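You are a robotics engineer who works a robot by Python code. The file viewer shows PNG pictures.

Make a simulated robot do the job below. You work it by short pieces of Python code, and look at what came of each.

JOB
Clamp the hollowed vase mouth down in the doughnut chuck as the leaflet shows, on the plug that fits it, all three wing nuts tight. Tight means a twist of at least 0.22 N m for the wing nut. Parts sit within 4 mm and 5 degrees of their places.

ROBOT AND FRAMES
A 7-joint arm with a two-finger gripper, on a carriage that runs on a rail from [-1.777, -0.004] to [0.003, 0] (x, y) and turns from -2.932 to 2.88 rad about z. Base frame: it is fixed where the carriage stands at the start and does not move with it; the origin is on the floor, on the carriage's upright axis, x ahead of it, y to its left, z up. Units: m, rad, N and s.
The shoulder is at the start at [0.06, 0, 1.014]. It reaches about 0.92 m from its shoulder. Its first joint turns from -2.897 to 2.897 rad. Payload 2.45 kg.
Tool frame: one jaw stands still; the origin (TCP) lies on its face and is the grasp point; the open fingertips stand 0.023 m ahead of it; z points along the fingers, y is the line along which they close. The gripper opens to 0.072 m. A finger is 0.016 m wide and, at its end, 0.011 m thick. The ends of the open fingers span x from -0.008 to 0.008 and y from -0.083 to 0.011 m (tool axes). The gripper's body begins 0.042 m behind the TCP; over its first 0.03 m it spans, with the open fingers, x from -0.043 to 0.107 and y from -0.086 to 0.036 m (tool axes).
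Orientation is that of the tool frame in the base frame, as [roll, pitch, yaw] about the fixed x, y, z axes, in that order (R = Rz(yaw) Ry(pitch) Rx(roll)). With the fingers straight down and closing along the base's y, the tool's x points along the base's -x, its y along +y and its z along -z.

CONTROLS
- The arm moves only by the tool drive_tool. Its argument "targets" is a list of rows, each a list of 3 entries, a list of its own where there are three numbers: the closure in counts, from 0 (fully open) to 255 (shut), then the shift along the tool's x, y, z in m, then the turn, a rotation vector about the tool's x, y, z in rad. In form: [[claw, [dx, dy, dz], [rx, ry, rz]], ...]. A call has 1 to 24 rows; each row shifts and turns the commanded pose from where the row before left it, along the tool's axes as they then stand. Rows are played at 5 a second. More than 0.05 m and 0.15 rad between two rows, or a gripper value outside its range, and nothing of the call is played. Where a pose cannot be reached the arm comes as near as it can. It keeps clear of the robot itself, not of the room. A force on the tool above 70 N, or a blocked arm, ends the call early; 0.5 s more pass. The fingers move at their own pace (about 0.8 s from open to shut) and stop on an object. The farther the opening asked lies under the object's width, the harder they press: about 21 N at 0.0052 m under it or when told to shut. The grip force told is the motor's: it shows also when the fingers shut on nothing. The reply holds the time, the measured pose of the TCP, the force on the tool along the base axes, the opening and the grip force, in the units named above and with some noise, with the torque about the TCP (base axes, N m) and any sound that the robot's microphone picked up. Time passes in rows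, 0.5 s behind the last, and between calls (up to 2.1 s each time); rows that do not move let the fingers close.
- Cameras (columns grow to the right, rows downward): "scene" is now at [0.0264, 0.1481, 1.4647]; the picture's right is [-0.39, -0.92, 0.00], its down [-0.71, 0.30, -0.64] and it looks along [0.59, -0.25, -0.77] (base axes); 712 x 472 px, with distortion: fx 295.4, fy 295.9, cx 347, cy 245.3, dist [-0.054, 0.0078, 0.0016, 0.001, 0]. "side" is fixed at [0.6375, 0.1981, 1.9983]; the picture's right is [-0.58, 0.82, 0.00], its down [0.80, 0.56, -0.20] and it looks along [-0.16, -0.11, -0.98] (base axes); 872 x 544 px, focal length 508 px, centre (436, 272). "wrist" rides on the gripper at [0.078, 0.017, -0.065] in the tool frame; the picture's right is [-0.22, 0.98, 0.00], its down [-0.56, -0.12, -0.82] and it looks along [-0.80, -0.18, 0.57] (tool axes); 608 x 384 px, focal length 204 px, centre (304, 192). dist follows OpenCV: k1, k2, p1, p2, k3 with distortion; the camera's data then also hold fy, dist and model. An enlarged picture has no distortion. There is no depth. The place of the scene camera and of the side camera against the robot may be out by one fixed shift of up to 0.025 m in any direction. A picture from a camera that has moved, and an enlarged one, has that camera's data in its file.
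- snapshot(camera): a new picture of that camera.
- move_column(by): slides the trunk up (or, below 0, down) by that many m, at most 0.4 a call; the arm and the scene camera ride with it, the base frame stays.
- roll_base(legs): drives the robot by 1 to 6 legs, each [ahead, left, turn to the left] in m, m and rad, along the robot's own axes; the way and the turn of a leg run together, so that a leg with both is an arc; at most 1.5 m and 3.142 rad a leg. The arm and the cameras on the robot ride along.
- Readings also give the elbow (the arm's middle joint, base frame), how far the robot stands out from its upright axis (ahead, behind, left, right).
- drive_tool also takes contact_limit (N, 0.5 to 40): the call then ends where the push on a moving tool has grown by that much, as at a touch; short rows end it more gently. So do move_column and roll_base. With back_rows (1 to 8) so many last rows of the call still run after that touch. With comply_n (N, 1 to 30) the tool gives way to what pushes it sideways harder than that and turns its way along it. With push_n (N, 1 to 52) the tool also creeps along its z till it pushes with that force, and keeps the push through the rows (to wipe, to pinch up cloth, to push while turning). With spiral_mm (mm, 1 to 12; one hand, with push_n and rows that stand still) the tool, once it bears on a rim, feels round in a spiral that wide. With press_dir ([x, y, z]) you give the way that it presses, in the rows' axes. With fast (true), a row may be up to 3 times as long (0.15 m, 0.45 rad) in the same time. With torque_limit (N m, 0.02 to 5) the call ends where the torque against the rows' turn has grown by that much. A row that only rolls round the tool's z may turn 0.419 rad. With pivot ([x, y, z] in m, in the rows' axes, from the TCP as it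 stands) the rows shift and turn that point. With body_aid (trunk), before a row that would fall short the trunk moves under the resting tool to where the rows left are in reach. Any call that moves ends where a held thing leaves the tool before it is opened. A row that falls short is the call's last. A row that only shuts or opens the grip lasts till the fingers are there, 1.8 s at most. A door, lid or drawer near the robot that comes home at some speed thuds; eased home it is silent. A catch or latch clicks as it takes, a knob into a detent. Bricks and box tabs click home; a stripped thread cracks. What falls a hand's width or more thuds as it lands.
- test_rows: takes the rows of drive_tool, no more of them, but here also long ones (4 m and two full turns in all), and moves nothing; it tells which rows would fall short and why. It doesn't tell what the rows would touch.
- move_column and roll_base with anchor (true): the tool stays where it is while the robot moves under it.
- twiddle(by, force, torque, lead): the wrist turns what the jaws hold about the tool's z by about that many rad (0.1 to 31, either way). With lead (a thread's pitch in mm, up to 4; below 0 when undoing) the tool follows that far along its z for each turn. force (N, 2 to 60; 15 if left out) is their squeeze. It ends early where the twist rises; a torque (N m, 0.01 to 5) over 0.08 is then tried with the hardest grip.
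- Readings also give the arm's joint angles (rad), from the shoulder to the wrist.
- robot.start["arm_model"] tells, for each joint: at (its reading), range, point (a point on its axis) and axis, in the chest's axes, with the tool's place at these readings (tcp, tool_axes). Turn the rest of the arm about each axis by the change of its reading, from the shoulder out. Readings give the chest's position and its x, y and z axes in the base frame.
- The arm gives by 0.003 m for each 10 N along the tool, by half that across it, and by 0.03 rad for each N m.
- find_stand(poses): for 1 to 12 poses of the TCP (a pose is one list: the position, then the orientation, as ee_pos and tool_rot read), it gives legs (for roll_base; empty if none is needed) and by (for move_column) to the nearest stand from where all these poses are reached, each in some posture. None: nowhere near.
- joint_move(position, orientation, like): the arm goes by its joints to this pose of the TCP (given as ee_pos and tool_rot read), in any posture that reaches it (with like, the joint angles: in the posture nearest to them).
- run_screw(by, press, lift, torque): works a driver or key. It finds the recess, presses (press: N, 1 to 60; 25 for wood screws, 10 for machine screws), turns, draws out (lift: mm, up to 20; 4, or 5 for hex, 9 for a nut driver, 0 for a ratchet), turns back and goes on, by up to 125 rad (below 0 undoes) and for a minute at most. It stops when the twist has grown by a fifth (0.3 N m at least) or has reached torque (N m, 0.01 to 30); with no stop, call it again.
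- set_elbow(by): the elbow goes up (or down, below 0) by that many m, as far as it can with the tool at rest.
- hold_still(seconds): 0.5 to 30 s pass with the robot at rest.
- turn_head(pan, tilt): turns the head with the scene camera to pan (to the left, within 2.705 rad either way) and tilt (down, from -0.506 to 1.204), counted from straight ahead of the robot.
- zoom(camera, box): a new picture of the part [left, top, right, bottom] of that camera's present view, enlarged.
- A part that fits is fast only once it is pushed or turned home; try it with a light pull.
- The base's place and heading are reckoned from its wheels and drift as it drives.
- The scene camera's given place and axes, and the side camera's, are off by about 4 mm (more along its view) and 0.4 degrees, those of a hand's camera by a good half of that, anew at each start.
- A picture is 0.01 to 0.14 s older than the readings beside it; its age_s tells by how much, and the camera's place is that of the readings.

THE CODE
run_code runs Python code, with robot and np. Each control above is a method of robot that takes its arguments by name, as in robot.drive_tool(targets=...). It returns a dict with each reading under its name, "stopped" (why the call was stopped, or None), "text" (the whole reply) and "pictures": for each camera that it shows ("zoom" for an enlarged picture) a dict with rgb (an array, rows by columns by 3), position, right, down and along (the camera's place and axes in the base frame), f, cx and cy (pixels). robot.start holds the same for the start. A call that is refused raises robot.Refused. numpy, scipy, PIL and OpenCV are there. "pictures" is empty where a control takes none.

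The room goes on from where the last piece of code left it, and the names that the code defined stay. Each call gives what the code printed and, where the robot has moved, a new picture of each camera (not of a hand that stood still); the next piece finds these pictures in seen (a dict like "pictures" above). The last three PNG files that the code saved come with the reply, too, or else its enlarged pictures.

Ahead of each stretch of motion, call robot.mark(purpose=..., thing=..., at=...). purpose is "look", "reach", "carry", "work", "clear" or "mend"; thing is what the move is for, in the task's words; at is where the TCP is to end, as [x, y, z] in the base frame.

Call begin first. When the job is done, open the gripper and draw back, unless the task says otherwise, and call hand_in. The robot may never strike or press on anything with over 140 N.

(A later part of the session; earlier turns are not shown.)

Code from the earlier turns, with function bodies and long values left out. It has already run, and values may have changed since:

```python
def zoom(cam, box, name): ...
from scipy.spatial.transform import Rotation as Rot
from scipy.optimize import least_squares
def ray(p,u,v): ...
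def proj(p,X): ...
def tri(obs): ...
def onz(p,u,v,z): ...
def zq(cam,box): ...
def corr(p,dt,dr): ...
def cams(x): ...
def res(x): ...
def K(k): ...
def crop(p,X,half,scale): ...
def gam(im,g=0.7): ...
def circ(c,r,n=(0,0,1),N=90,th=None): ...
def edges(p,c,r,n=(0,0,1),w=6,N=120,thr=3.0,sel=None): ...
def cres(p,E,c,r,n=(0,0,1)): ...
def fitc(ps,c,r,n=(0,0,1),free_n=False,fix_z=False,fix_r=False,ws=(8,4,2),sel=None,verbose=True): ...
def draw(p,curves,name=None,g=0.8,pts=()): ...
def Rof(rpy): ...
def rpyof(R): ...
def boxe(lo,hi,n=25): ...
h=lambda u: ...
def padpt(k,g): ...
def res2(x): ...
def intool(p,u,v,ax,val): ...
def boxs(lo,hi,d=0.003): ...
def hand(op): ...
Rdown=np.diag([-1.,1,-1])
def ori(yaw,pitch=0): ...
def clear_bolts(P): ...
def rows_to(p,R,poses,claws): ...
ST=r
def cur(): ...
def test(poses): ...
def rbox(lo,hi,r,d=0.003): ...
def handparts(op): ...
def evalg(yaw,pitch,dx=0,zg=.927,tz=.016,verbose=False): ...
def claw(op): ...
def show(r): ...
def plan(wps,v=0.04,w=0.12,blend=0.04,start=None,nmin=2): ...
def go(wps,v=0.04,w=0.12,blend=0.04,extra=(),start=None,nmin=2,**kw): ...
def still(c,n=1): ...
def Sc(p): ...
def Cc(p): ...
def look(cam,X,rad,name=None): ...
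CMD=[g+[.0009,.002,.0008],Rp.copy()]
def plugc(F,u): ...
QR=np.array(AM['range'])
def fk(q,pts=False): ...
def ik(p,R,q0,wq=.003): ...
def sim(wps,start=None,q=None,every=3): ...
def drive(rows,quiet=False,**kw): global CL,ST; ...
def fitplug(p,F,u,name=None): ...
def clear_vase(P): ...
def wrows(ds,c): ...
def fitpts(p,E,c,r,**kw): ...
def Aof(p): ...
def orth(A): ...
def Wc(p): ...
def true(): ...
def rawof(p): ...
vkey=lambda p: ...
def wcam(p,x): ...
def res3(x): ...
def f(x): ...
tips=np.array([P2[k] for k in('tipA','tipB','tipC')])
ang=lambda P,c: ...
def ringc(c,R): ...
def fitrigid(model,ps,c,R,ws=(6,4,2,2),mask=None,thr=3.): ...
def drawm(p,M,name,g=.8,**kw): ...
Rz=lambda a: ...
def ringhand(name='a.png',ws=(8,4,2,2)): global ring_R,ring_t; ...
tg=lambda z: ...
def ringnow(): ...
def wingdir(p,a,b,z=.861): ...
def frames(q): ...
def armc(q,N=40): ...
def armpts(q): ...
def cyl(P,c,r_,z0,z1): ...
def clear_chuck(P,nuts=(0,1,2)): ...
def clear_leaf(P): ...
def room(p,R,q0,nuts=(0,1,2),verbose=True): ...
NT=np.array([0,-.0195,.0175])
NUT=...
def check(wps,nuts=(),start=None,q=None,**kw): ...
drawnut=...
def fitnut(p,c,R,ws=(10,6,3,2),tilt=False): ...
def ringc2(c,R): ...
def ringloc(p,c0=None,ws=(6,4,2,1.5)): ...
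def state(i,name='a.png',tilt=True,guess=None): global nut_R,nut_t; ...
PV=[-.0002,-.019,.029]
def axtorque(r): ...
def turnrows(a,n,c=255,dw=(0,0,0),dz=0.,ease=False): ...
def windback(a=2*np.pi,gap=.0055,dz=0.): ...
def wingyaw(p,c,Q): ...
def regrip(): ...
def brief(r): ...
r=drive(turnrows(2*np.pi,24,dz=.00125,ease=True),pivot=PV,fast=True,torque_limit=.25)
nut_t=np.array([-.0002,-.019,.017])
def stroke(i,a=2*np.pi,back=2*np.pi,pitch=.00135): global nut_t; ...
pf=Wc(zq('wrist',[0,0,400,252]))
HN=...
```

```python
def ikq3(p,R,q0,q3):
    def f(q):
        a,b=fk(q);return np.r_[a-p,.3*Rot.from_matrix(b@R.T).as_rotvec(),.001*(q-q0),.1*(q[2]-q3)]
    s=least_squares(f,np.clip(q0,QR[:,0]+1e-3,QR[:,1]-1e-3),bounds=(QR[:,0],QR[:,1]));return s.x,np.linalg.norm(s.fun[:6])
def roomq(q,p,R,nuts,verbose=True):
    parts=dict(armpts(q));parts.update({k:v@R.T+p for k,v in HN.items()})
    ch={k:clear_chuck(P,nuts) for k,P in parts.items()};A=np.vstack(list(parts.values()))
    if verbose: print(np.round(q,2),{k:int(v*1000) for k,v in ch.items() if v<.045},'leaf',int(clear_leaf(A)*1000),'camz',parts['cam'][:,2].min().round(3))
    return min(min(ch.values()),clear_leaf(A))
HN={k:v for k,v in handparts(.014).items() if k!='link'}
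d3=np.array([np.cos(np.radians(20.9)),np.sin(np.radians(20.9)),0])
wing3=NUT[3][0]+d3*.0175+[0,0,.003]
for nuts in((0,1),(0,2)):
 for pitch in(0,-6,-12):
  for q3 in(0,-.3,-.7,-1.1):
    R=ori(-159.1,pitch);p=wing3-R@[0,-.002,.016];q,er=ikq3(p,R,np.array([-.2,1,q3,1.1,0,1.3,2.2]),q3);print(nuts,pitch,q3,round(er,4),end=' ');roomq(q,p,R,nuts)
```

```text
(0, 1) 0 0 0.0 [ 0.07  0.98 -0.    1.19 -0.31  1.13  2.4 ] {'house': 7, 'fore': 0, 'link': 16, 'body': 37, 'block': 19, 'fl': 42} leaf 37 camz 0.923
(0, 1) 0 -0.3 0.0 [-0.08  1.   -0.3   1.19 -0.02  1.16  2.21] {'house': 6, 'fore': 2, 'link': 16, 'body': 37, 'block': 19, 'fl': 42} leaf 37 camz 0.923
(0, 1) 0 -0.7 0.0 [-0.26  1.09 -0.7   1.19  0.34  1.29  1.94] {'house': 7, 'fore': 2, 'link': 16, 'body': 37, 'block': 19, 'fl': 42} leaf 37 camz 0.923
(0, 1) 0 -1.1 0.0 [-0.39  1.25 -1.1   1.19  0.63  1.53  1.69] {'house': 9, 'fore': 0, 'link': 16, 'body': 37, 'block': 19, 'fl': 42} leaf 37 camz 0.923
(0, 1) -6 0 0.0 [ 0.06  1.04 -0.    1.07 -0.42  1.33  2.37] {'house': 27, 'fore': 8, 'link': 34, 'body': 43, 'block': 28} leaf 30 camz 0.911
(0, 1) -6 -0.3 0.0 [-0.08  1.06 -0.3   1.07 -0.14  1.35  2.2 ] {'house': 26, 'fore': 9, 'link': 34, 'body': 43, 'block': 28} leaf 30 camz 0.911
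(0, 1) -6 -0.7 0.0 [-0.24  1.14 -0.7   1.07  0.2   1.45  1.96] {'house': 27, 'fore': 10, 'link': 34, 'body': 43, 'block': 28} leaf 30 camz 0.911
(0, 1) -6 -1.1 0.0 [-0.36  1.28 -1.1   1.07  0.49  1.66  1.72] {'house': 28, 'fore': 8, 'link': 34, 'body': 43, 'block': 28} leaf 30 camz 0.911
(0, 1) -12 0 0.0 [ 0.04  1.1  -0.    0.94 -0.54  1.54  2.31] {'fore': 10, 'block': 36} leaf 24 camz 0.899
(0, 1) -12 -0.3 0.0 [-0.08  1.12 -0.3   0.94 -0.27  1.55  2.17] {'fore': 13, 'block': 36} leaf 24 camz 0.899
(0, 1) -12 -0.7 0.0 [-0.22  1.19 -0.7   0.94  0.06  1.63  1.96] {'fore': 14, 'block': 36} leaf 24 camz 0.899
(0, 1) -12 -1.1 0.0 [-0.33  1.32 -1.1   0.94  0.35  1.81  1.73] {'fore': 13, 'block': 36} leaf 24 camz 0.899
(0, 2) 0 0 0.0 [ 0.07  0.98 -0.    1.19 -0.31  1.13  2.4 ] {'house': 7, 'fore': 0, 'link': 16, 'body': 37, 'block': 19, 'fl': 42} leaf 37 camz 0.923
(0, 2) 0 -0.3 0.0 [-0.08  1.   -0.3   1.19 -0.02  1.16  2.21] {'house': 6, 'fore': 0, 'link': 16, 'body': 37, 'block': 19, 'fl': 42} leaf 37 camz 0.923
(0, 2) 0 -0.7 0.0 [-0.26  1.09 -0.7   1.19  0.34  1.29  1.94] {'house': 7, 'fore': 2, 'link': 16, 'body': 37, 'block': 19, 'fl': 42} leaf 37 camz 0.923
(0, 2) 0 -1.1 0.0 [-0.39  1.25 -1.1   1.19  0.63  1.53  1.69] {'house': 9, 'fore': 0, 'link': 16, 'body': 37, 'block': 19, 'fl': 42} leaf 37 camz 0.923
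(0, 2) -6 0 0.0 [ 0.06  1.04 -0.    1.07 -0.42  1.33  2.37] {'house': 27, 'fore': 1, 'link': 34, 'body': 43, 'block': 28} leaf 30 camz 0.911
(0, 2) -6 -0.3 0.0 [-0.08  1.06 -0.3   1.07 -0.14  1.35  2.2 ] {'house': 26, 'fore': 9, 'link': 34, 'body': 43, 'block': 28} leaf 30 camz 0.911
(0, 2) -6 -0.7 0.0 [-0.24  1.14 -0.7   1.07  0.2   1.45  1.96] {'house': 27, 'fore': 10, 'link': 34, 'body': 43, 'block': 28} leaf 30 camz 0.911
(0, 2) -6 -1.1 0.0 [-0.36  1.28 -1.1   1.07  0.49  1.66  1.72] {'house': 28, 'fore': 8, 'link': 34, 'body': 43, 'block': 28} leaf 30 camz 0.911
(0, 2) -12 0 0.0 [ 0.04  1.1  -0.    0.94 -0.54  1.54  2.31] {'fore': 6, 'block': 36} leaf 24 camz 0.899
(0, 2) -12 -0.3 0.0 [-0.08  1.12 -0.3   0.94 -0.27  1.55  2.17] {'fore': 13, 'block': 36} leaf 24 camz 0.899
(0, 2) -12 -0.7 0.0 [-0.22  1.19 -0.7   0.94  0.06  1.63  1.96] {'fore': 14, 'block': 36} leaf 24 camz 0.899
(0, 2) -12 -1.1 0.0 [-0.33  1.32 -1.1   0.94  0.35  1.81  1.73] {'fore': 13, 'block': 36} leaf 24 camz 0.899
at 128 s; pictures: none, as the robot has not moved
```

```python
HN={k:v for k,v in handparts(.05).items() if k!='link'}
def release(thing,co=claw(.05),gap=.005):
    robot.mark(purpose='clear',thing=thing,at=(CMD[0]+[0,0,.035]).tolist());c=int(co)
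    r=drive(still(c)+[[c,[0,gap*.7,-.001],[0,0,0]],[c,[0,gap*.3,-.012],[0,0,0]],[c,[0,0,-.022],[0,0,0]]],quiet=True);print(r['stopped'],r['wrist_force']);return r
YA=np.degrees(cur()[1][1,1]*0+np.arctan2(cur()[1][1,1],cur()[1][0,1]));print('wings A',YA)
release('first wing nut')
Rn=ori(-94.8);NT2=NT+[-.0015,0,0];gn=NUT[2][0]-Rn@NT2;co=claw(.049)
wps=[(np.r_[gn[:2]+[-.02,.02],1.11],ori(-160),co),(gn+[0,0,.09],Rn,co),(gn+Rn@[0,.003,-.036],Rn,co)]
cl=check(wps,v=.032,w=.135,blend=.02,nuts=(0,))
if min(cl)>=10:
    robot.mark(purpose='reach',thing='second wing nut',at=gn.tolist())
    r=go(wps,v=.032,w=.135,blend=.02,start=CMD)
    p=look('wrist',NUT[2][0],.025);c,Q=fitnut(p,NUT[2][0],Rz(NUT[2][1]),ws=(16,10,6,3,2));drawnut(p,c,Q,'a.png')
```

```text
wings A -134.91913566536215
None [0.4, 0.7, 0.0]
20 [18, 17, 17, 20, 24, 33, 45, 57, 67, 67, 67, 70, 73, 74, 74, 63, 54, 50, 54, 60] [ 0.53  0.92  0.08  1.22 -0.4   1.18  0.89]
{'t': 133.8, 'ee_pos': [0.6278, -0.3005, 0.9048], 'tool_rot': [3.14, 0.002, 1.497], 'wrist_force': [1.0, 0.4, 0.2], 'wrist_torque': [0.0, 0.03, -0.03], 'opening': 0.0496, 'gripper_force': 0.1, 'joint angles': [0.384, 0.932, -0.202, 1.211, -0.136, 1.19, 0.714], 'chest position': [0.0001, 0.0006, 1.0125], 'stopped': None}
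  >> joints allow a turn about the tool's z of: [3.665, -4.189]
  ee-cmd mm [ 2.6 -0.  -0.5] rot [-0.002 -0.001  0.01 ]
nut [ 0.6031 -0.3007  0.8515] n [0. 0. 1.] | tool [-0.0001 -0.0241  0.0532] [-0.0016  0.0008 -1.    ] [62, 72, 30] 0.25
at 134 s; pictures: scene, wrist, side, a.png
```

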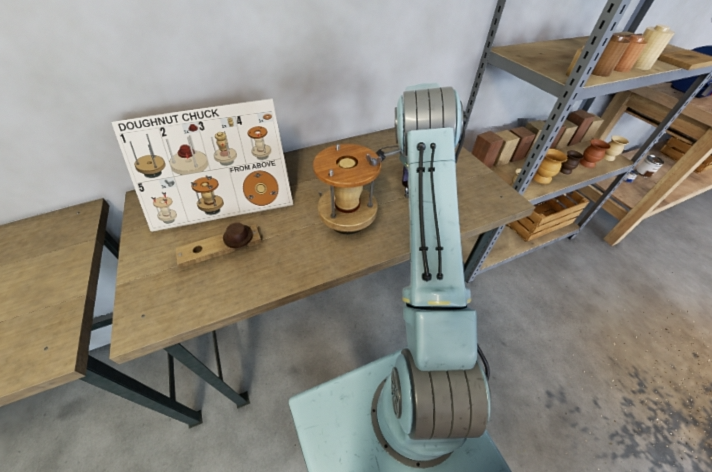

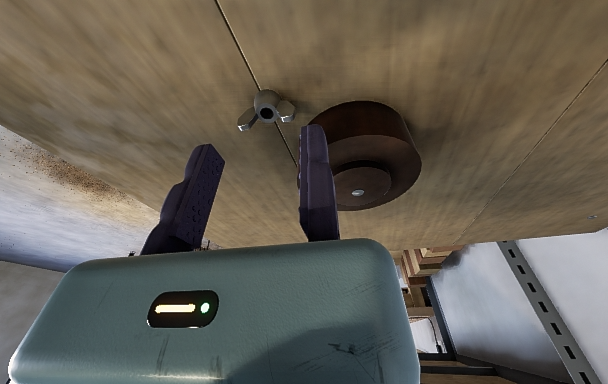

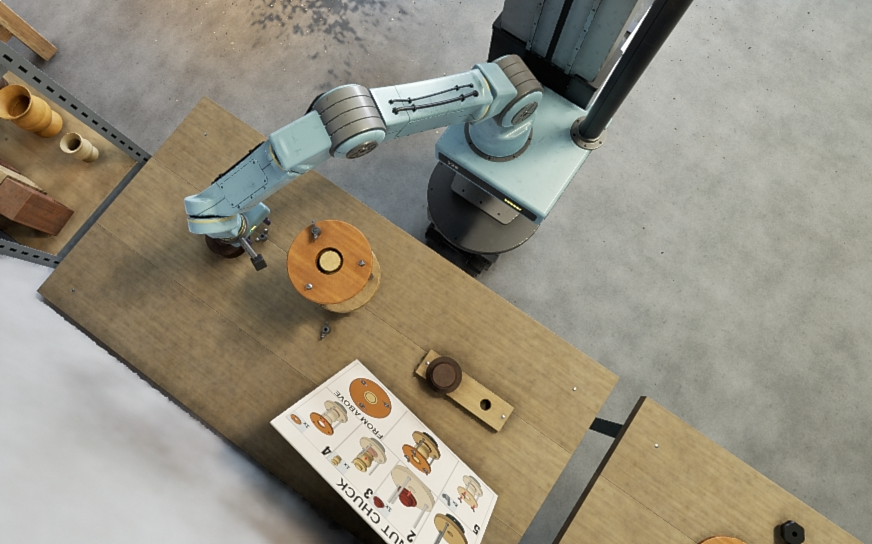

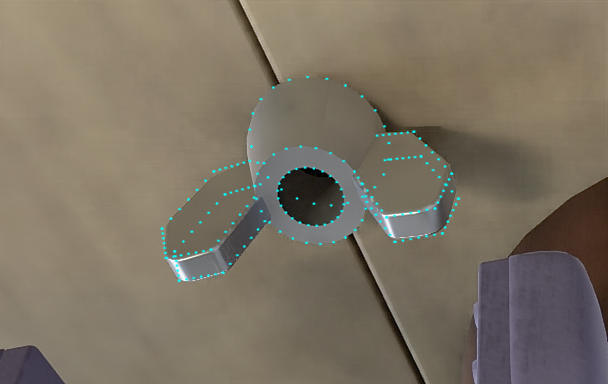

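```python
CMD[:]=cur();gn=c-Rn@NT2
r=go([(gn+Rn@[0,.002,-.028],Rn,claw(.048)),(gn+Rn@[0,.002,0],Rn,claw(.046))],v=.01,blend=.003,start=true(),contact_limit=6)
p=look('wrist',c,.025);c1,Q=fitnut(p,c,Q);drawnut(p,c1,Q,'a.png')
t=p['R'].T@(c1-p['tcp']);gap=-t[1]-.0195;print(gap)
if -.0005<gap<.004 and abs(t[0])<.0035 and not r['stopped']:
    r=drive([[int(claw(.043)),[0,-gap,0],[0,0,0]]]+still(claw(.039))+still(255,2))
    p=look('wrist',c,.025);c1,Q=fitnut(p,c,Q,tilt=True);drawnut(p,c1,Q,'b.png')
    nut_t=p['R'].T@(c1-p['tcp']);nut_R=p['R'].T@Q
```

```text
{'t': 135.8, 'ee_pos': [0.6245, -0.2981, 0.8674], 'tool_rot': [3.139, 0.001, 1.485], 'wrist_force': [-0.1, 0.3, 0.0], 'wrist_torque': [0.01, 0.03, 0.0], 'opening': 0.0467, 'gripper_force': 0.0, 'joint angles': [0.386, 0.972, -0.197, 1.248, -0.096, 1.098, 0.742], 'chest position': [0.0002, 0.0006, 1.0124], 'stopped': None}
  >> joints allow a turn about the tool's z of: [3.665, -4.189]
  ee-cmd mm [-0.9  1.1 -1.7] rot [-0.001 -0.002 -0.002]
nut [ 0.6027 -0.2999  0.8513] n [0. 0. 1.] | tool [-0.0014 -0.0209  0.0168] [-0.0025  0.003  -1.    ] [58, 72, 29] 0.24
0.0014104699437913135
{'t': 136.8, 'ee_pos': [0.6219, -0.2983, 0.8683], 'tool_rot': [3.139, 0.001, 1.485], 'wrist_force': [0.6, 0.4, 0.0], 'mean force': [-0.04, 0.3, 0.22], 'wrist_torque': [-0.02, 0.0, 0.02], 'opening': 0.0377, 'gripper_force': 21.2, 'joint angles': [0.384, 0.967, -0.197, 1.257, -0.094, 1.093, 0.742], 'chest position': [0.0002, 0.0006, 1.0124], 'stopped': None}
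  >> joints allow a turn about the tool's z of: [3.665, -4.189]
  ee-cmd mm [-2.1  0.8 -0.8] rot [-0.001 -0.002 -0.002]
nut [ 0.6042 -0.3003  0.8512] n [0.005  0.0022 1.    ] | tool [-0.0017 -0.0189  0.0171] [-0.0002  0.0066 -1.    ] [62, 72, 32] 0.24
at 137 s; pictures: scene, wrist, side, a.png, b.png
```

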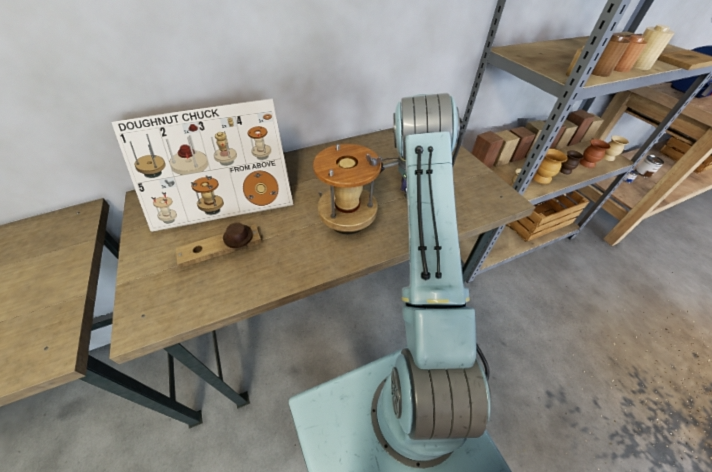

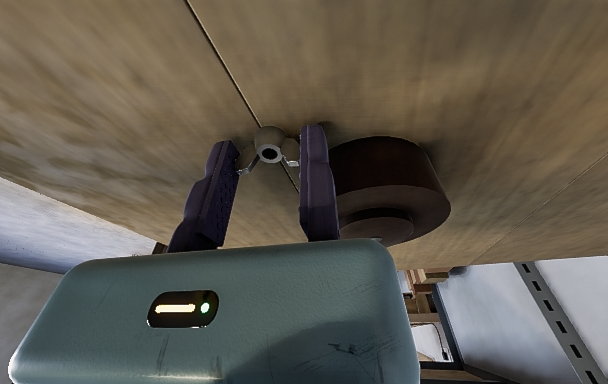

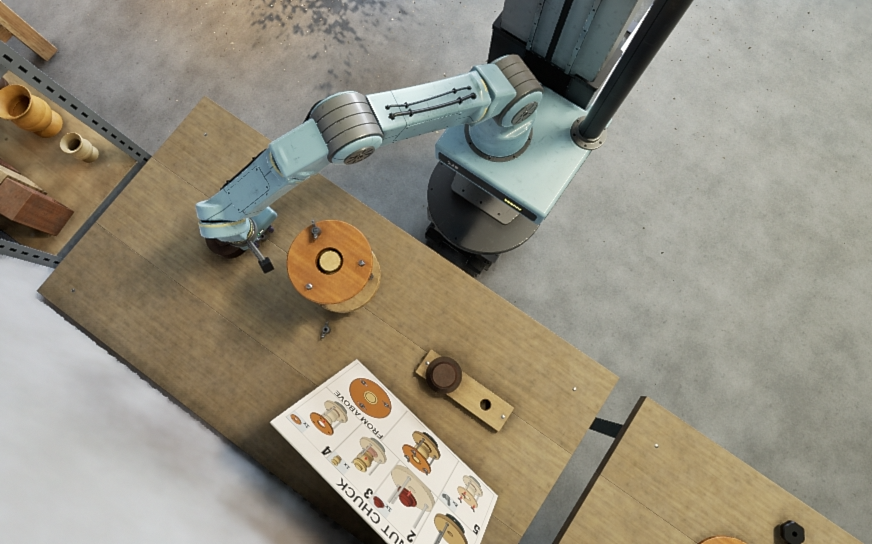

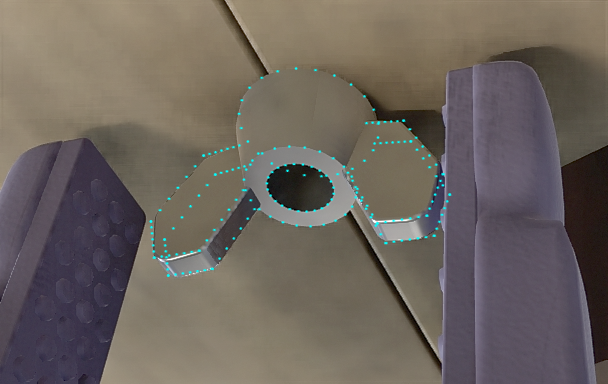

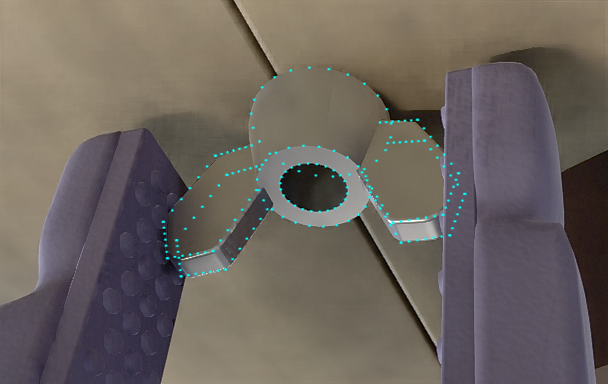

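```python
CMD[:]=cur();HN={k:v for k,v in handparts(.038).items() if k!='link'}
Rb=ori(147);base_t=nut_t+[0,0,.012]
tb=tips[1]+[0,0,.006]-Rb@base_t;e,R=CMD;cN=e+R@base_t
at=lambda P,y:(np.array(P)-ori(y)@base_t,ori(y),255)
wps=[at(cN+[-.003,.003,.055],-94.8),at([.595,-.29,1.09],5),at([.56,-.10,1.092],100),at(tips[1]+[0,0,.028],145),(tb,Rb,255)]
cl=check(wps,v=.03,w=.25,blend=.018,nuts=(0,));print(test([(a,b) for a,b,_ in wps]))
if min(cl)>=10 and len(cl)<=24:
    robot.mark(purpose='carry',thing='second wing nut',at=(tb-[0,0,.008]).tolist())
    r=go(wps,v=.03,w=.25,blend=.018,start=CMD,fast=True)
    d=state(1);look('scene',tips[1]+[0,0,.008],.03,'b.png')
```

```text
21 [54, 54, 34, 22, 18, 32, 49, 83, 105, 101, 80, 61, 39, 28, 28, 28, 29, 38, 36, 28, 18] [ 0.22  0.32  0.16  1.71 -0.42  1.3  -2.97]
every row is in reach
{'t': 141.5, 'ee_pos': [0.5311, -0.0443, 1.0932], 'tool_rot': [3.139, -0.002, -0.578], 'wrist_force': [-0.1, 0.8, 0.0], 'wrist_torque': [-0.03, -0.02, 0.0], 'opening': 0.0377, 'gripper_force': 21.2, 'joint angles': [0.654, 0.412, 0.768, 1.705, -0.698, 1.361, -2.747], 'chest position': [0.0, 0.0006, 1.0119], 'stopped': None}
  >> joints allow a turn about the tool's z of: [6.283, -0.524]
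  ee-cmd mm [ 1.6 -1.5  0.5] rot [-0.003 -0.    -0.002]
nut [ 0.5396 -0.0297  1.0746] n [-0.002  -0.0011  1.    ] | tool [-0.0018 -0.019   0.0172] [ 0.0006  0.0044 -1.    ] [62, 72, 32] 0.22
ring shift [ 1.1 -2.3 -0.6] 0.2 nut base - tip mm [ 0.13 -1.46  5.64]
at 141 s; pictures: scene, wrist, side, a.png, b.png
```

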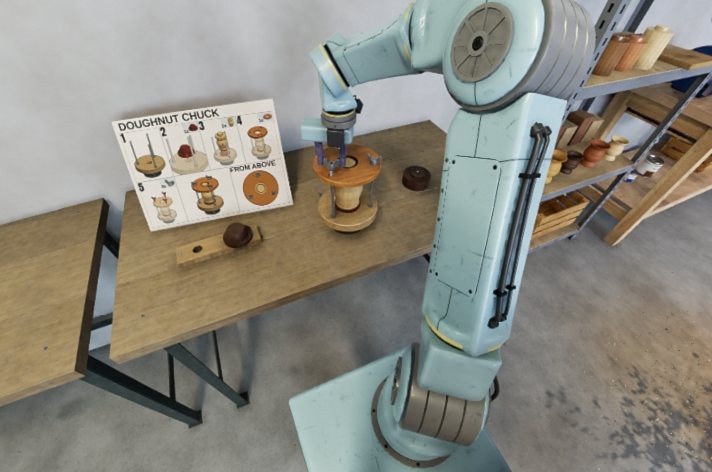

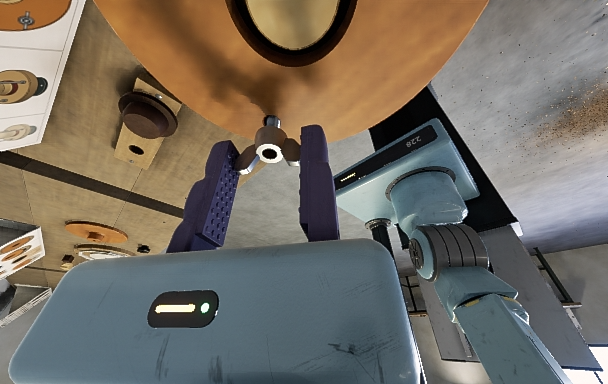

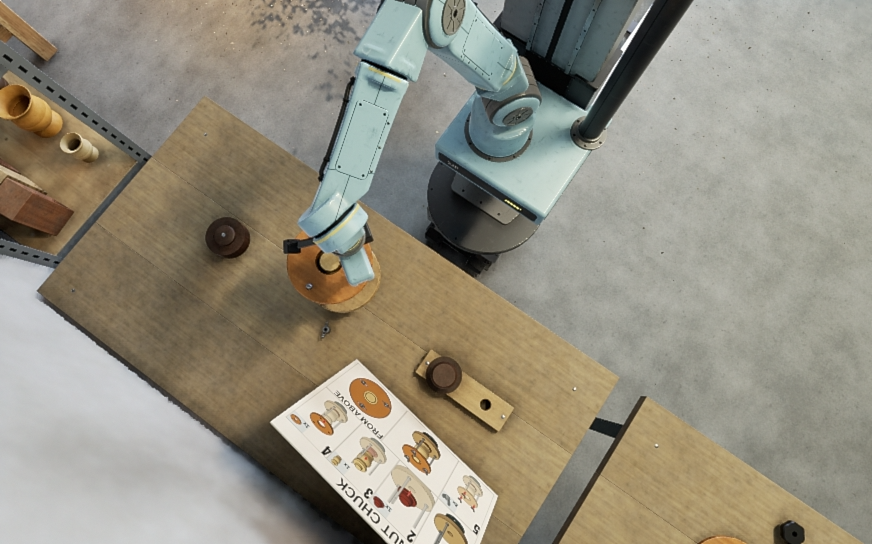

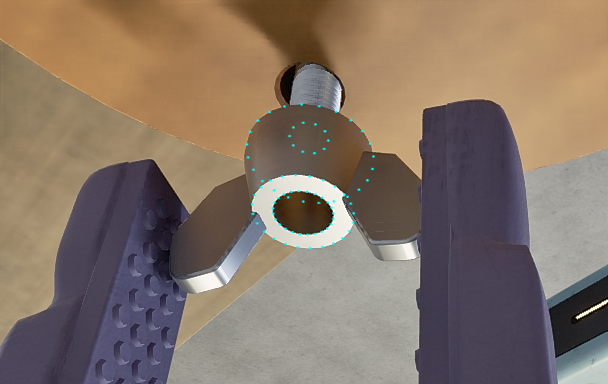

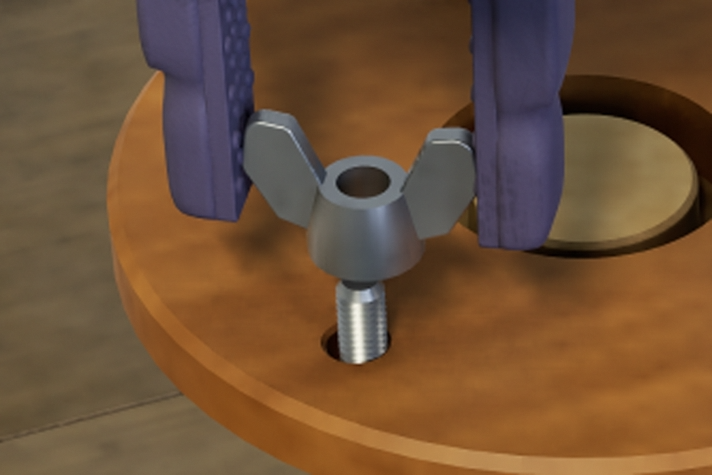

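```python
r=drive(wrows([[-.0003,.0008,-.002],[-.0001,.0004,-.002]]+[[0,0,-.0012]]*8,255)+still(255,1),contact_limit=4,quiet=True);brief(r)
d=state(1)
PV=[float(nut_t[0]),-.019,.029]
if d[2]<-.0012 and np.linalg.norm(d[:2])<.0013:
    robot.mark(purpose='work',thing='second wing nut',at=(CMD[0]-[0,0,.008]).tolist())
    r=drive(turnrows(np.pi,22)+still(255,1),pivot=PV,push_n=3,torque_limit=.2,quiet=True);brief(r)
    d=state(1,'b.png');look('scene',tips[1]+[0,0,.008],.03,'c.png')
```

```text
t 143.8 stop None F [1.8, -0.7, 0.6] axis torque 0.046 open 0.0377 yaw -213 []
nut [ 0.5381 -0.0266  1.0629] n [ 0.0008 -0.0031  1.    ] | tool [-0.0018 -0.019   0.0174] [ 0.0056  0.0056 -1.    ] [64, 72, 31] 0.24
ring shift [-0.2 -0.8  0.2] 0.24 nut base - tip mm [-0.2   0.18 -6.95]
t 148.8 stop None F [0.4, -0.5, 3.1] axis torque 0.029 open 0.0377 yaw -33 []
nut [ 0.5386 -0.0266  1.0616] n [-0.0012  0.0064  1.    ] | tool [-0.0018 -0.0189  0.0173] [ 0.0008  0.0026 -1.    ] [61, 72, 32] 0.2
ring shift [-0.4 -0.9 -0.5] 0.26 nut base - tip mm [ 0.6   0.27 -7.42]
at 149 s; pictures: scene, wrist, side, a.png, b.png, c.png
```

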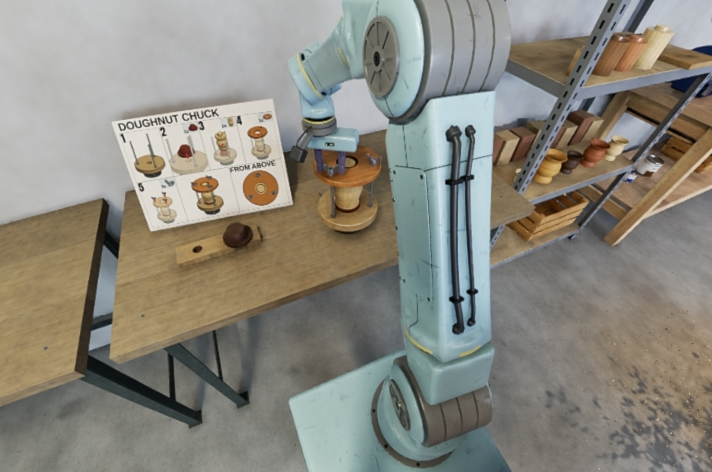

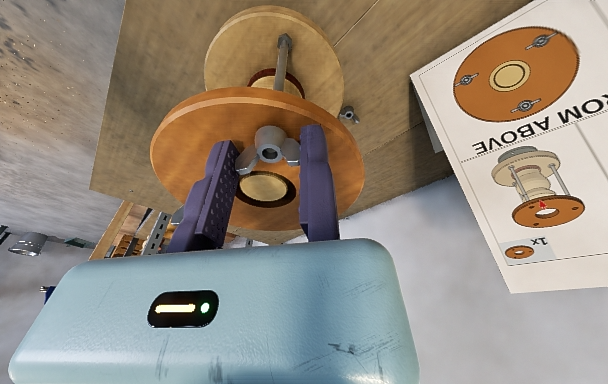

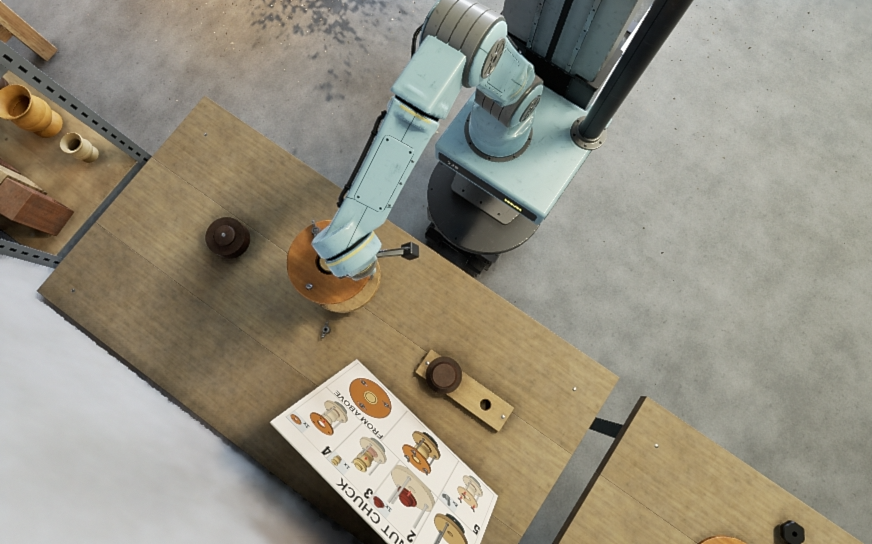

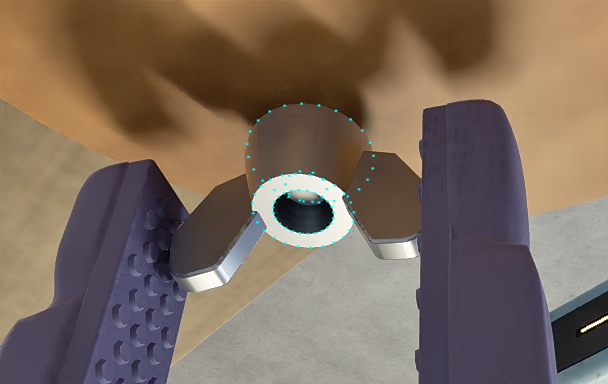

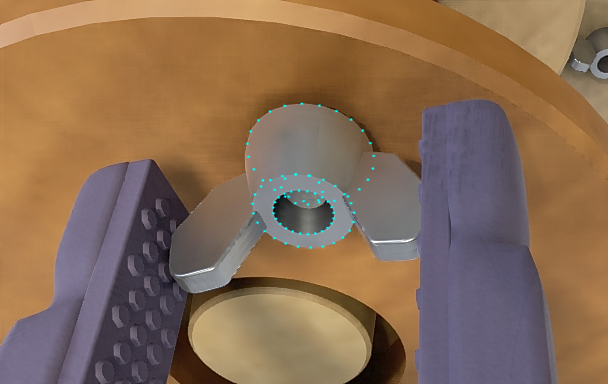

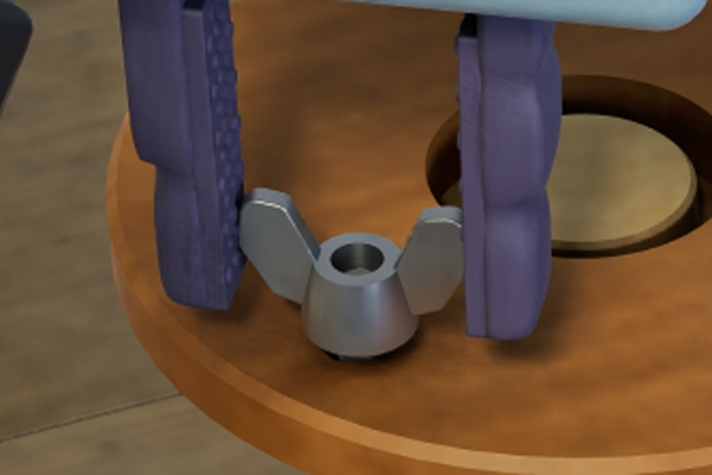

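```python
r=drive(turnrows(np.pi,13,dz=.0004,ease=True),pivot=PV,fast=True,torque_limit=.25,quiet=True);brief(r)
d=state(1);CMD[0][2]=cur()[0][2]
def rundown(i,d,goal=-.0116):
    for k in range(4):
        rem=(d[2]-goal)/.00125
        if rem<.12 or ST['stopped']: break
        d0=d[2];a=min(rem,1)*2*np.pi
        d=stroke(i,a=a,back=2*np.pi if rem>.5 else np.pi,pitch=.00125)
        if abs((d0-d[2])-.00125*a/2/np.pi)>.0006: print('odd advance');break
        if rem<1: break
    return d
if not r['stopped'] and d[2]<-.0077: d=rundown(1,d)
pf=Wc(zq('wrist',[0,0,608,384]));c,Q=fitrigid(ringc2,[pf],ringloc(pf)[0],np.eye(3),ws=(3,2,2));show(ST)
```

```text
t 151.8 stop None F [4.3, -0.8, -0.2] axis torque 0.02 open 0.0377 yaw -213 []
nut [ 0.5394 -0.027   1.0601] n [ 0.0025 -0.0029  1.    ] | tool [-0.0017 -0.019   0.0173] [ 0.0061 -0.0002 -1.    ] [63, 71, 31] 0.24
ring shift [ 0.5 -1.4 -1.6] 0.23 nut base - tip mm [ 0.45  0.37 -7.92]
nut [ 0.5386 -0.027   1.0592] n [-0.0061 -0.0031  1.    ] | tool [-0.0025 -0.0249  0.018 ] [-0.0002  0.0066 -1.    ] [63, 72, 31] 0.24
ring shift [ 0.5 -0.9 -2.3] 0.22 nut base - tip mm [-0.29 -0.04 -8.06]
t 157.3 stop None F [0.6, 0.8, -0.3] axis torque 0.013 open 0.0378 yaw -213 []
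t 162.9 stop None F [1.4, 0.5, 2.5] axis torque 0.019 open 0.0378 yaw -213 []
nut [ 0.5388 -0.0274  1.0592] n [ 0.0019 -0.0075  1.    ] | tool [-0.0017 -0.019   0.0172] [ 0.0054  0.0025 -1.    ] [64, 59, 31] 0.24
ring shift [ 0.6 -1.3 -1.2] 0.25 nut base - tip mm [-0.22  0.07 -9.23]
nut [ 0.5394 -0.0255  1.0592] n [-0.0027 -0.0002  1.    ] | tool [-0.001  -0.0245  0.0162] [-0.0002  0.0066 -1.    ] [60, 72, 30] 0.25
ring shift [ 1.3  0.5 -1.1] 0.24 nut base - tip mm [-0.24 -0.05 -9.28]
t 168.3 stop None F [-0.4, -1.5, 0.5] axis torque 0.036 open 0.0376 yaw -213 []
t 173.5 stop None F [-0.3, 5.0, -1.0] axis torque 0.051 open 0.0376 yaw -213 []
nut [ 0.539  -0.0272  1.0585] n [ 0.0028 -0.0053  1.    ] | tool [-0.0012 -0.019   0.0166] [ 0.002  0.001 -1.   ] [63, 72, 31] 0.24
ring shift [ 0.5 -1.3 -0.7] 0.25 nut base - tip mm [  0.06   0.16 -10.44]
nut [ 0.5392 -0.0252  1.0524] n [-0.0034  0.0006  1.    ] | tool [-0.003  -0.0271  0.0204] [-0.0002  0.0066 -1.    ] [14, 22, 5] 0.5
ring shift [ 0.5 -1.6 -2. ] 0.24 nut base - tip mm [  0.32   2.35 -15.14]
t 180.2 stop None F [-1.9, -5.2, 0.9] axis torque 0.034 open 0.0375 yaw -213 []
t 186.0 stop None F [0.9, -2.2, 1.1] axis torque -0.002 open 0.0375 yaw -187 []
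nut [ 0.5398 -0.0258  1.0527] n [-0.3049  0.0501  0.9511] | tool [-0.0011 -0.02    0.0178] [-0.3092 -0.011  -0.9509] [22, 19, 4] 0.5
ring shift [-0.  -0.9 -1. ] 0.24 nut base - tip mm [  5.14   0.45 -15.34]
odd advance
fit [ 0.5705 -0.0797  1.0452] rpy deg [  0.18   0.23 -59.31] [[87, 54]] med 0.25
{'t': 186.0, 'ee_pos': [0.5393, -0.0441, 1.0715], 'tool_rot': [3.139, -0.002, -0.116], 'wrist_force': [0.9, -2.2, 1.1], 'wrist_torque': [0.04, -0.03, -0.02], 'opening': 0.0375, 'gripper_force': 20.2, 'joint angles': [-0.457, 0.452, -0.757, 1.717, -0.026, 1.306, 2.489], 'chest position': [-0.0007, 0.0013, 1.0121], 'stopped': None}
  >> joints allow a turn about the tool's z of: [2.094, -6.283]
at 186 s; pictures: scene, wrist, side, a.png
```

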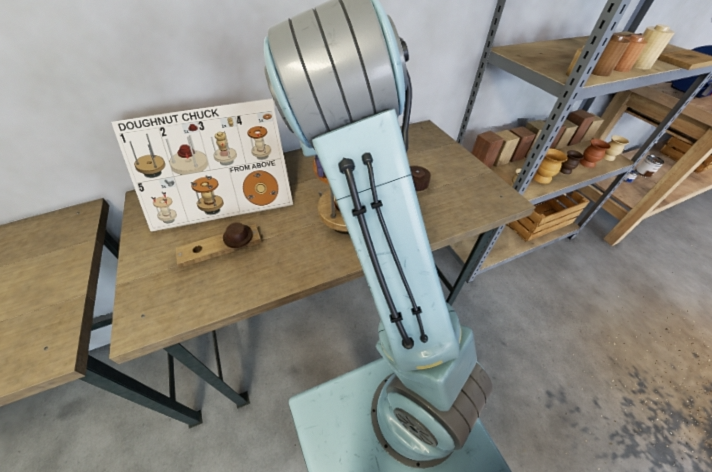

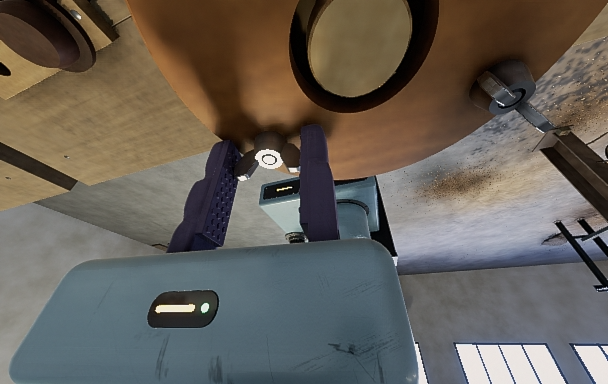

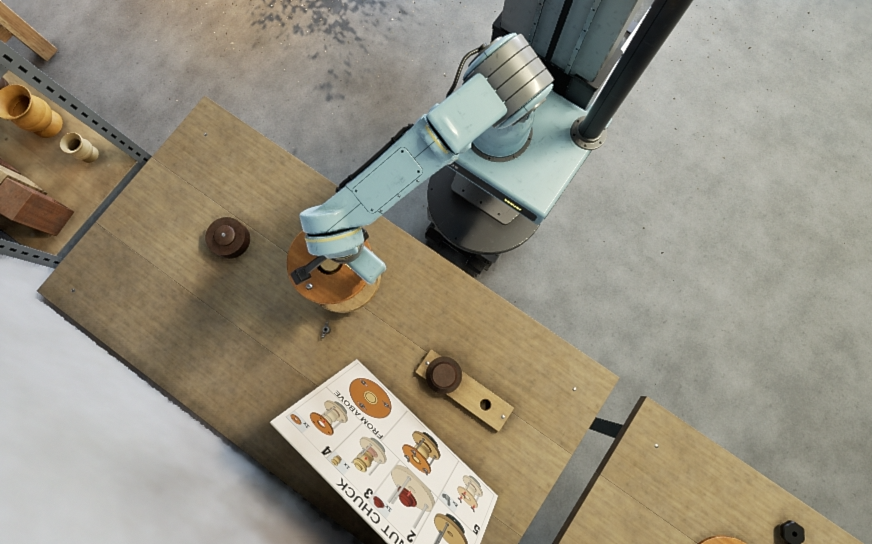

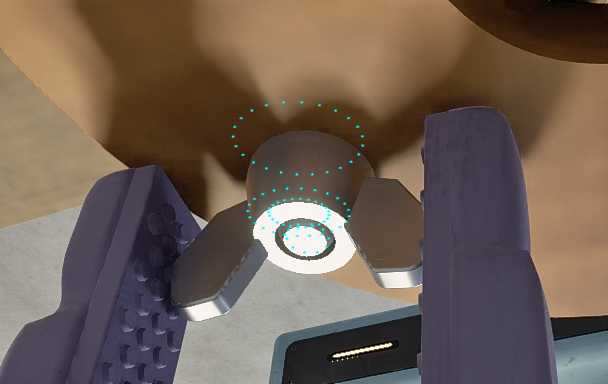

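```python
nut_R=Rdown.T@Rz(90)
d=state(1,guess=-.0116);print(nut_t)
YB=np.degrees(np.arctan2(cur()[1][1,1],cur()[1][0,1]));print('wings B',YB)
HN={k:v for k,v in handparts(.014).items() if k!='link'}
ch0=list(ST['chest position'])
for up in(0,.085):
  ST['chest position']=[ch0[0],ch0[1],ch0[2]+up]
  for pitch in(-6,-10,-14):
    for q3 in(0,-.3,-.7):
        R=ori(-159.1,pitch);p=wing3-R@[0,-.002,.016];q,er=ikq3(p,R,np.array([-.2,1,q3,1.1,0,1.3,2.2]),q3);print(up,pitch,q3,round(er,4),end=' ');roomq(q,p,R,(0,1))
ST['chest position']=ch0;print(ST['trunk travel left (down, up)'])
q=np.array(ST['joint angles']);Wp=fk(q,True)[2][5]
draw(look('side',Wp+[-.06,.02,0],.13),[P[::3] for P in armpts(q).values()],'b.png');
```

```text
nut [ 0.5389 -0.0268  1.0573] n [ 0.0069 -0.0025  1.    ] | tool [-0.0019 -0.0189  0.0132] [ 0.0066  0.005  -1.    ] [63, 72, 31] 0.24
ring shift [-0.1 -0.9 -1. ] 0.23 nut base - tip mm [  0.42   0.11 -11.28]
[-0.0019 -0.0189  0.0132]
wings B -96.64660752020202
0 -6 0 0.0 [ 0.06  1.04 -0.    1.07 -0.42  1.33  2.37] {'house': 27, 'fore': 8, 'link': 34, 'body': 43, 'block': 28} leaf 30 camz 0.911
0 -6 -0.3 0.0 [-0.08  1.06 -0.3   1.07 -0.14  1.35  2.2 ] {'house': 26, 'fore': 9, 'link': 34, 'body': 43, 'block': 28} leaf 30 camz 0.911
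0 -6 -0.7 0.0 [-0.24  1.14 -0.7   1.07  0.2   1.46  1.96] {'house': 27, 'fore': 10, 'link': 34, 'body': 43, 'block': 28} leaf 30 camz 0.911
0 -10 0 0.0 [ 0.05  1.08 -0.    0.98 -0.5   1.47  2.33] {'house': 40, 'fore': 10, 'block': 33} leaf 26 camz 0.903
0 -10 -0.3 0.0 [-0.08  1.1  -0.3   0.98 -0.23  1.48  2.18] {'house': 39, 'fore': 12, 'block': 33} leaf 26 camz 0.903
0 -10 -0.7 0.0 [-0.23  1.17 -0.7   0.98  0.11  1.58  1.96] {'house': 40, 'fore': 13, 'block': 33} leaf 26 camz 0.903
0 -14 0 0.0 [ 0.04  1.13 -0.    0.88 -0.58  1.62  2.28] {'fore': 10, 'block': 38} leaf 21 camz 0.894
0 -14 -0.3 0.0 [-0.07  1.14 -0.3   0.88 -0.31  1.62  2.15] {'fore': 12, 'block': 38} leaf 21 camz 0.894
0 -14 -0.7 0.0 [-0.21  1.21 -0.7   0.88  0.01  1.71  1.95] {'fore': 13, 'block': 38} leaf 21 camz 0.894
0.085 -6 0 0.0 [ 0.06  1.17 -0.    1.06 -0.37  1.18  2.43] {'house': 27, 'fore': 15, 'link': 34, 'body': 43, 'block': 28} leaf 30 camz 0.911
0.085 -6 -0.3 0.0 [-0.08  1.19 -0.3   1.06 -0.05  1.2   2.24] {'house': 26, 'fore': 17, 'link': 34, 'body': 43, 'block': 28} leaf 30 camz 0.911
0.085 -6 -0.7 0.0 [-0.24  1.27 -0.7   1.06  0.33  1.33  1.98] {'house': 26, 'fore': 17, 'link': 34, 'body': 43, 'block': 28} leaf 30 camz 0.911
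0.085 -10 0 0.0 [ 0.05  1.21 -0.    0.97 -0.45  1.32  2.4 ] {'house': 41, 'fore': 19, 'block': 33} leaf 26 camz 0.903
0.085 -10 -0.3 0.0 [-0.08  1.23 -0.3   0.97 -0.14  1.33  2.23] {'house': 39, 'fore': 21, 'block': 33} leaf 26 camz 0.903
0.085 -10 -0.7 0.0 [-0.22  1.3  -0.7   0.97  0.23  1.44  2.  ] {'house': 40, 'fore': 22, 'block': 33} leaf 26 camz 0.903
0.085 -14 0 0.0 [ 0.04  1.26 -0.    0.88 -0.52  1.47  2.36] {'fore': 20, 'block': 38} leaf 21 camz 0.894
0.085 -14 -0.3 0.0 [-0.07  1.27 -0.3   0.88 -0.23  1.48  2.21] {'fore': 23, 'block': 38} leaf 21 camz 0.894
0.085 -14 -0.7 0.0 [-0.21  1.34 -0.7   0.88  0.14  1.57  2.  ] {'fore': 24, 'block': 38} leaf 21 camz 0.894
[-0.496, 0.094]
at 186 s; pictures: a.png, b.png
```

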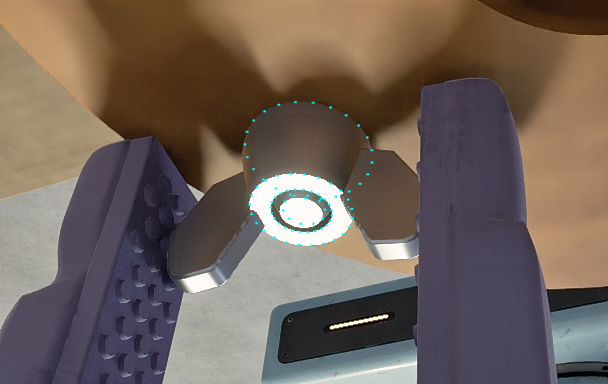

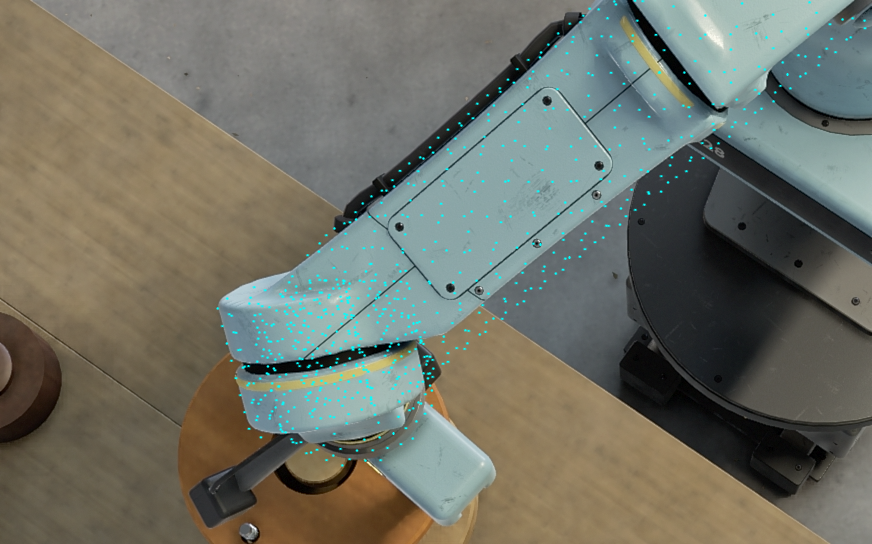

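```python
robot.mark(purpose='clear',thing='second wing nut',at=(cur()[0]+[0,0,.085]).tolist());c_=int(claw(.05))
r=drive(still(c_)+[[c_,[0,.005,-.002],[0,0,0]]],quiet=True)
ST=robot.move_column(by=.085);show(ST);CMD[:]=cur()
R3=ori(-159.1,-10);WT=np.array([0,-.002,.016])
g3=NUT[3][0]+d3*.017+[0,0,.0055]-R3@WT;print(g3);co=claw(.016)
wps=[([.67,-.035,1.125],ori(-170,0),co),([.715,-.032,1.07],ori(-159.1,-3),co),(g3+[.003,.001,.10],ori(-159.1,-9),co),(g3+R3@[0,.005,0]+[0,0,.032],R3,co)]
cl=check(wps,v=.028,blend=.015,nuts=(0,1));tt=test([(a,b) for a,b,_ in wps]+[(g3,R3)]);print(tt)
if min(cl)>=15 and 'every row' in tt:
    robot.mark(purpose='reach',thing='third wing nut',at=g3.tolist())
    r=go(wps,v=.028,blend=.015,start=CMD)
    q=np.array(ST['joint angles']);roomq(q,*cur(),(0,1));roomq(ikq3(g3,R3,q,q[2])[0],g3,R3,(0,1))
    p=look('wrist',NUT[3][0],.028);c,Q=fitnut(p,NUT[3][0],Rz(NUT[3][1]),ws=(16,10,6,3,2));drawnut(p,c,Q,'a.png')
    Wp=fk(q,True)[2][5];look('scene',Wp+[-.09,0,-.02],.12,'b.png')
```

```text
{'t': 188.6, 'ee_pos': [0.5395, -0.0469, 1.1569], 'tool_rot': [3.139, 0.0, -0.118], 'wrist_force': [-0.3, 0.3, 0.2], 'wrist_torque': [-0.03, 0.0, -0.01], 'opening': 0.0495, 'gripper_force': 0.1, 'joint angles': [-0.442, 0.449, -0.747, 1.719, -0.033, 1.304, 2.487], 'chest position': [0.0004, -0.0006, 1.0976], 'stopped': None}
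[ 0.7089 -0.0431  0.8733]
15 [61, 57, 60, 60, 56, 53, 48, 48, 36, 34, 29, 29, 32, 38, 40] [ 0.04  1.16 -0.03  0.98 -0.44  1.37  2.36]
every row is in reach
{'t': 192.0, 'ee_pos': [0.7098, -0.048, 0.907], 'tool_rot': [3.138, 0.174, 0.367], 'wrist_force': [0.7, -0.2, -0.6], 'wrist_torque': [-0.02, 0.01, -0.01], 'opening': 0.0161, 'gripper_force': 0.0, 'joint angles': [-0.154, 1.197, -0.497, 0.993, 0.007, 1.417, 2.101], 'chest position': [0.0004, -0.0007, 1.0977], 'stopped': None}
  >> joints allow a turn about the tool's z of: [1.92, -5.585]
  ee-cmd mm [-0.9 -0.2  1.7] rot [-0.003 -0.002  0.003]
[-0.15  1.2  -0.5   0.99  0.01  1.42  2.1 ] {'link': 39, 'block': 43} leaf 44 camz 0.939
[-0.16  1.25 -0.5   0.99  0.05  1.37  2.12] {'house': 39, 'fore': 23, 'block': 34} leaf 28 camz 0.905
nut [ 0.6893 -0.0475  0.8509] n [0. 0. 1.] | tool [-0.0083 -0.0072  0.0573] [-0.1719  0.0039 -0.9851] [60, 65, 21] 0.23
at 192 s; pictures: scene, wrist, side, a.png, b.png
```

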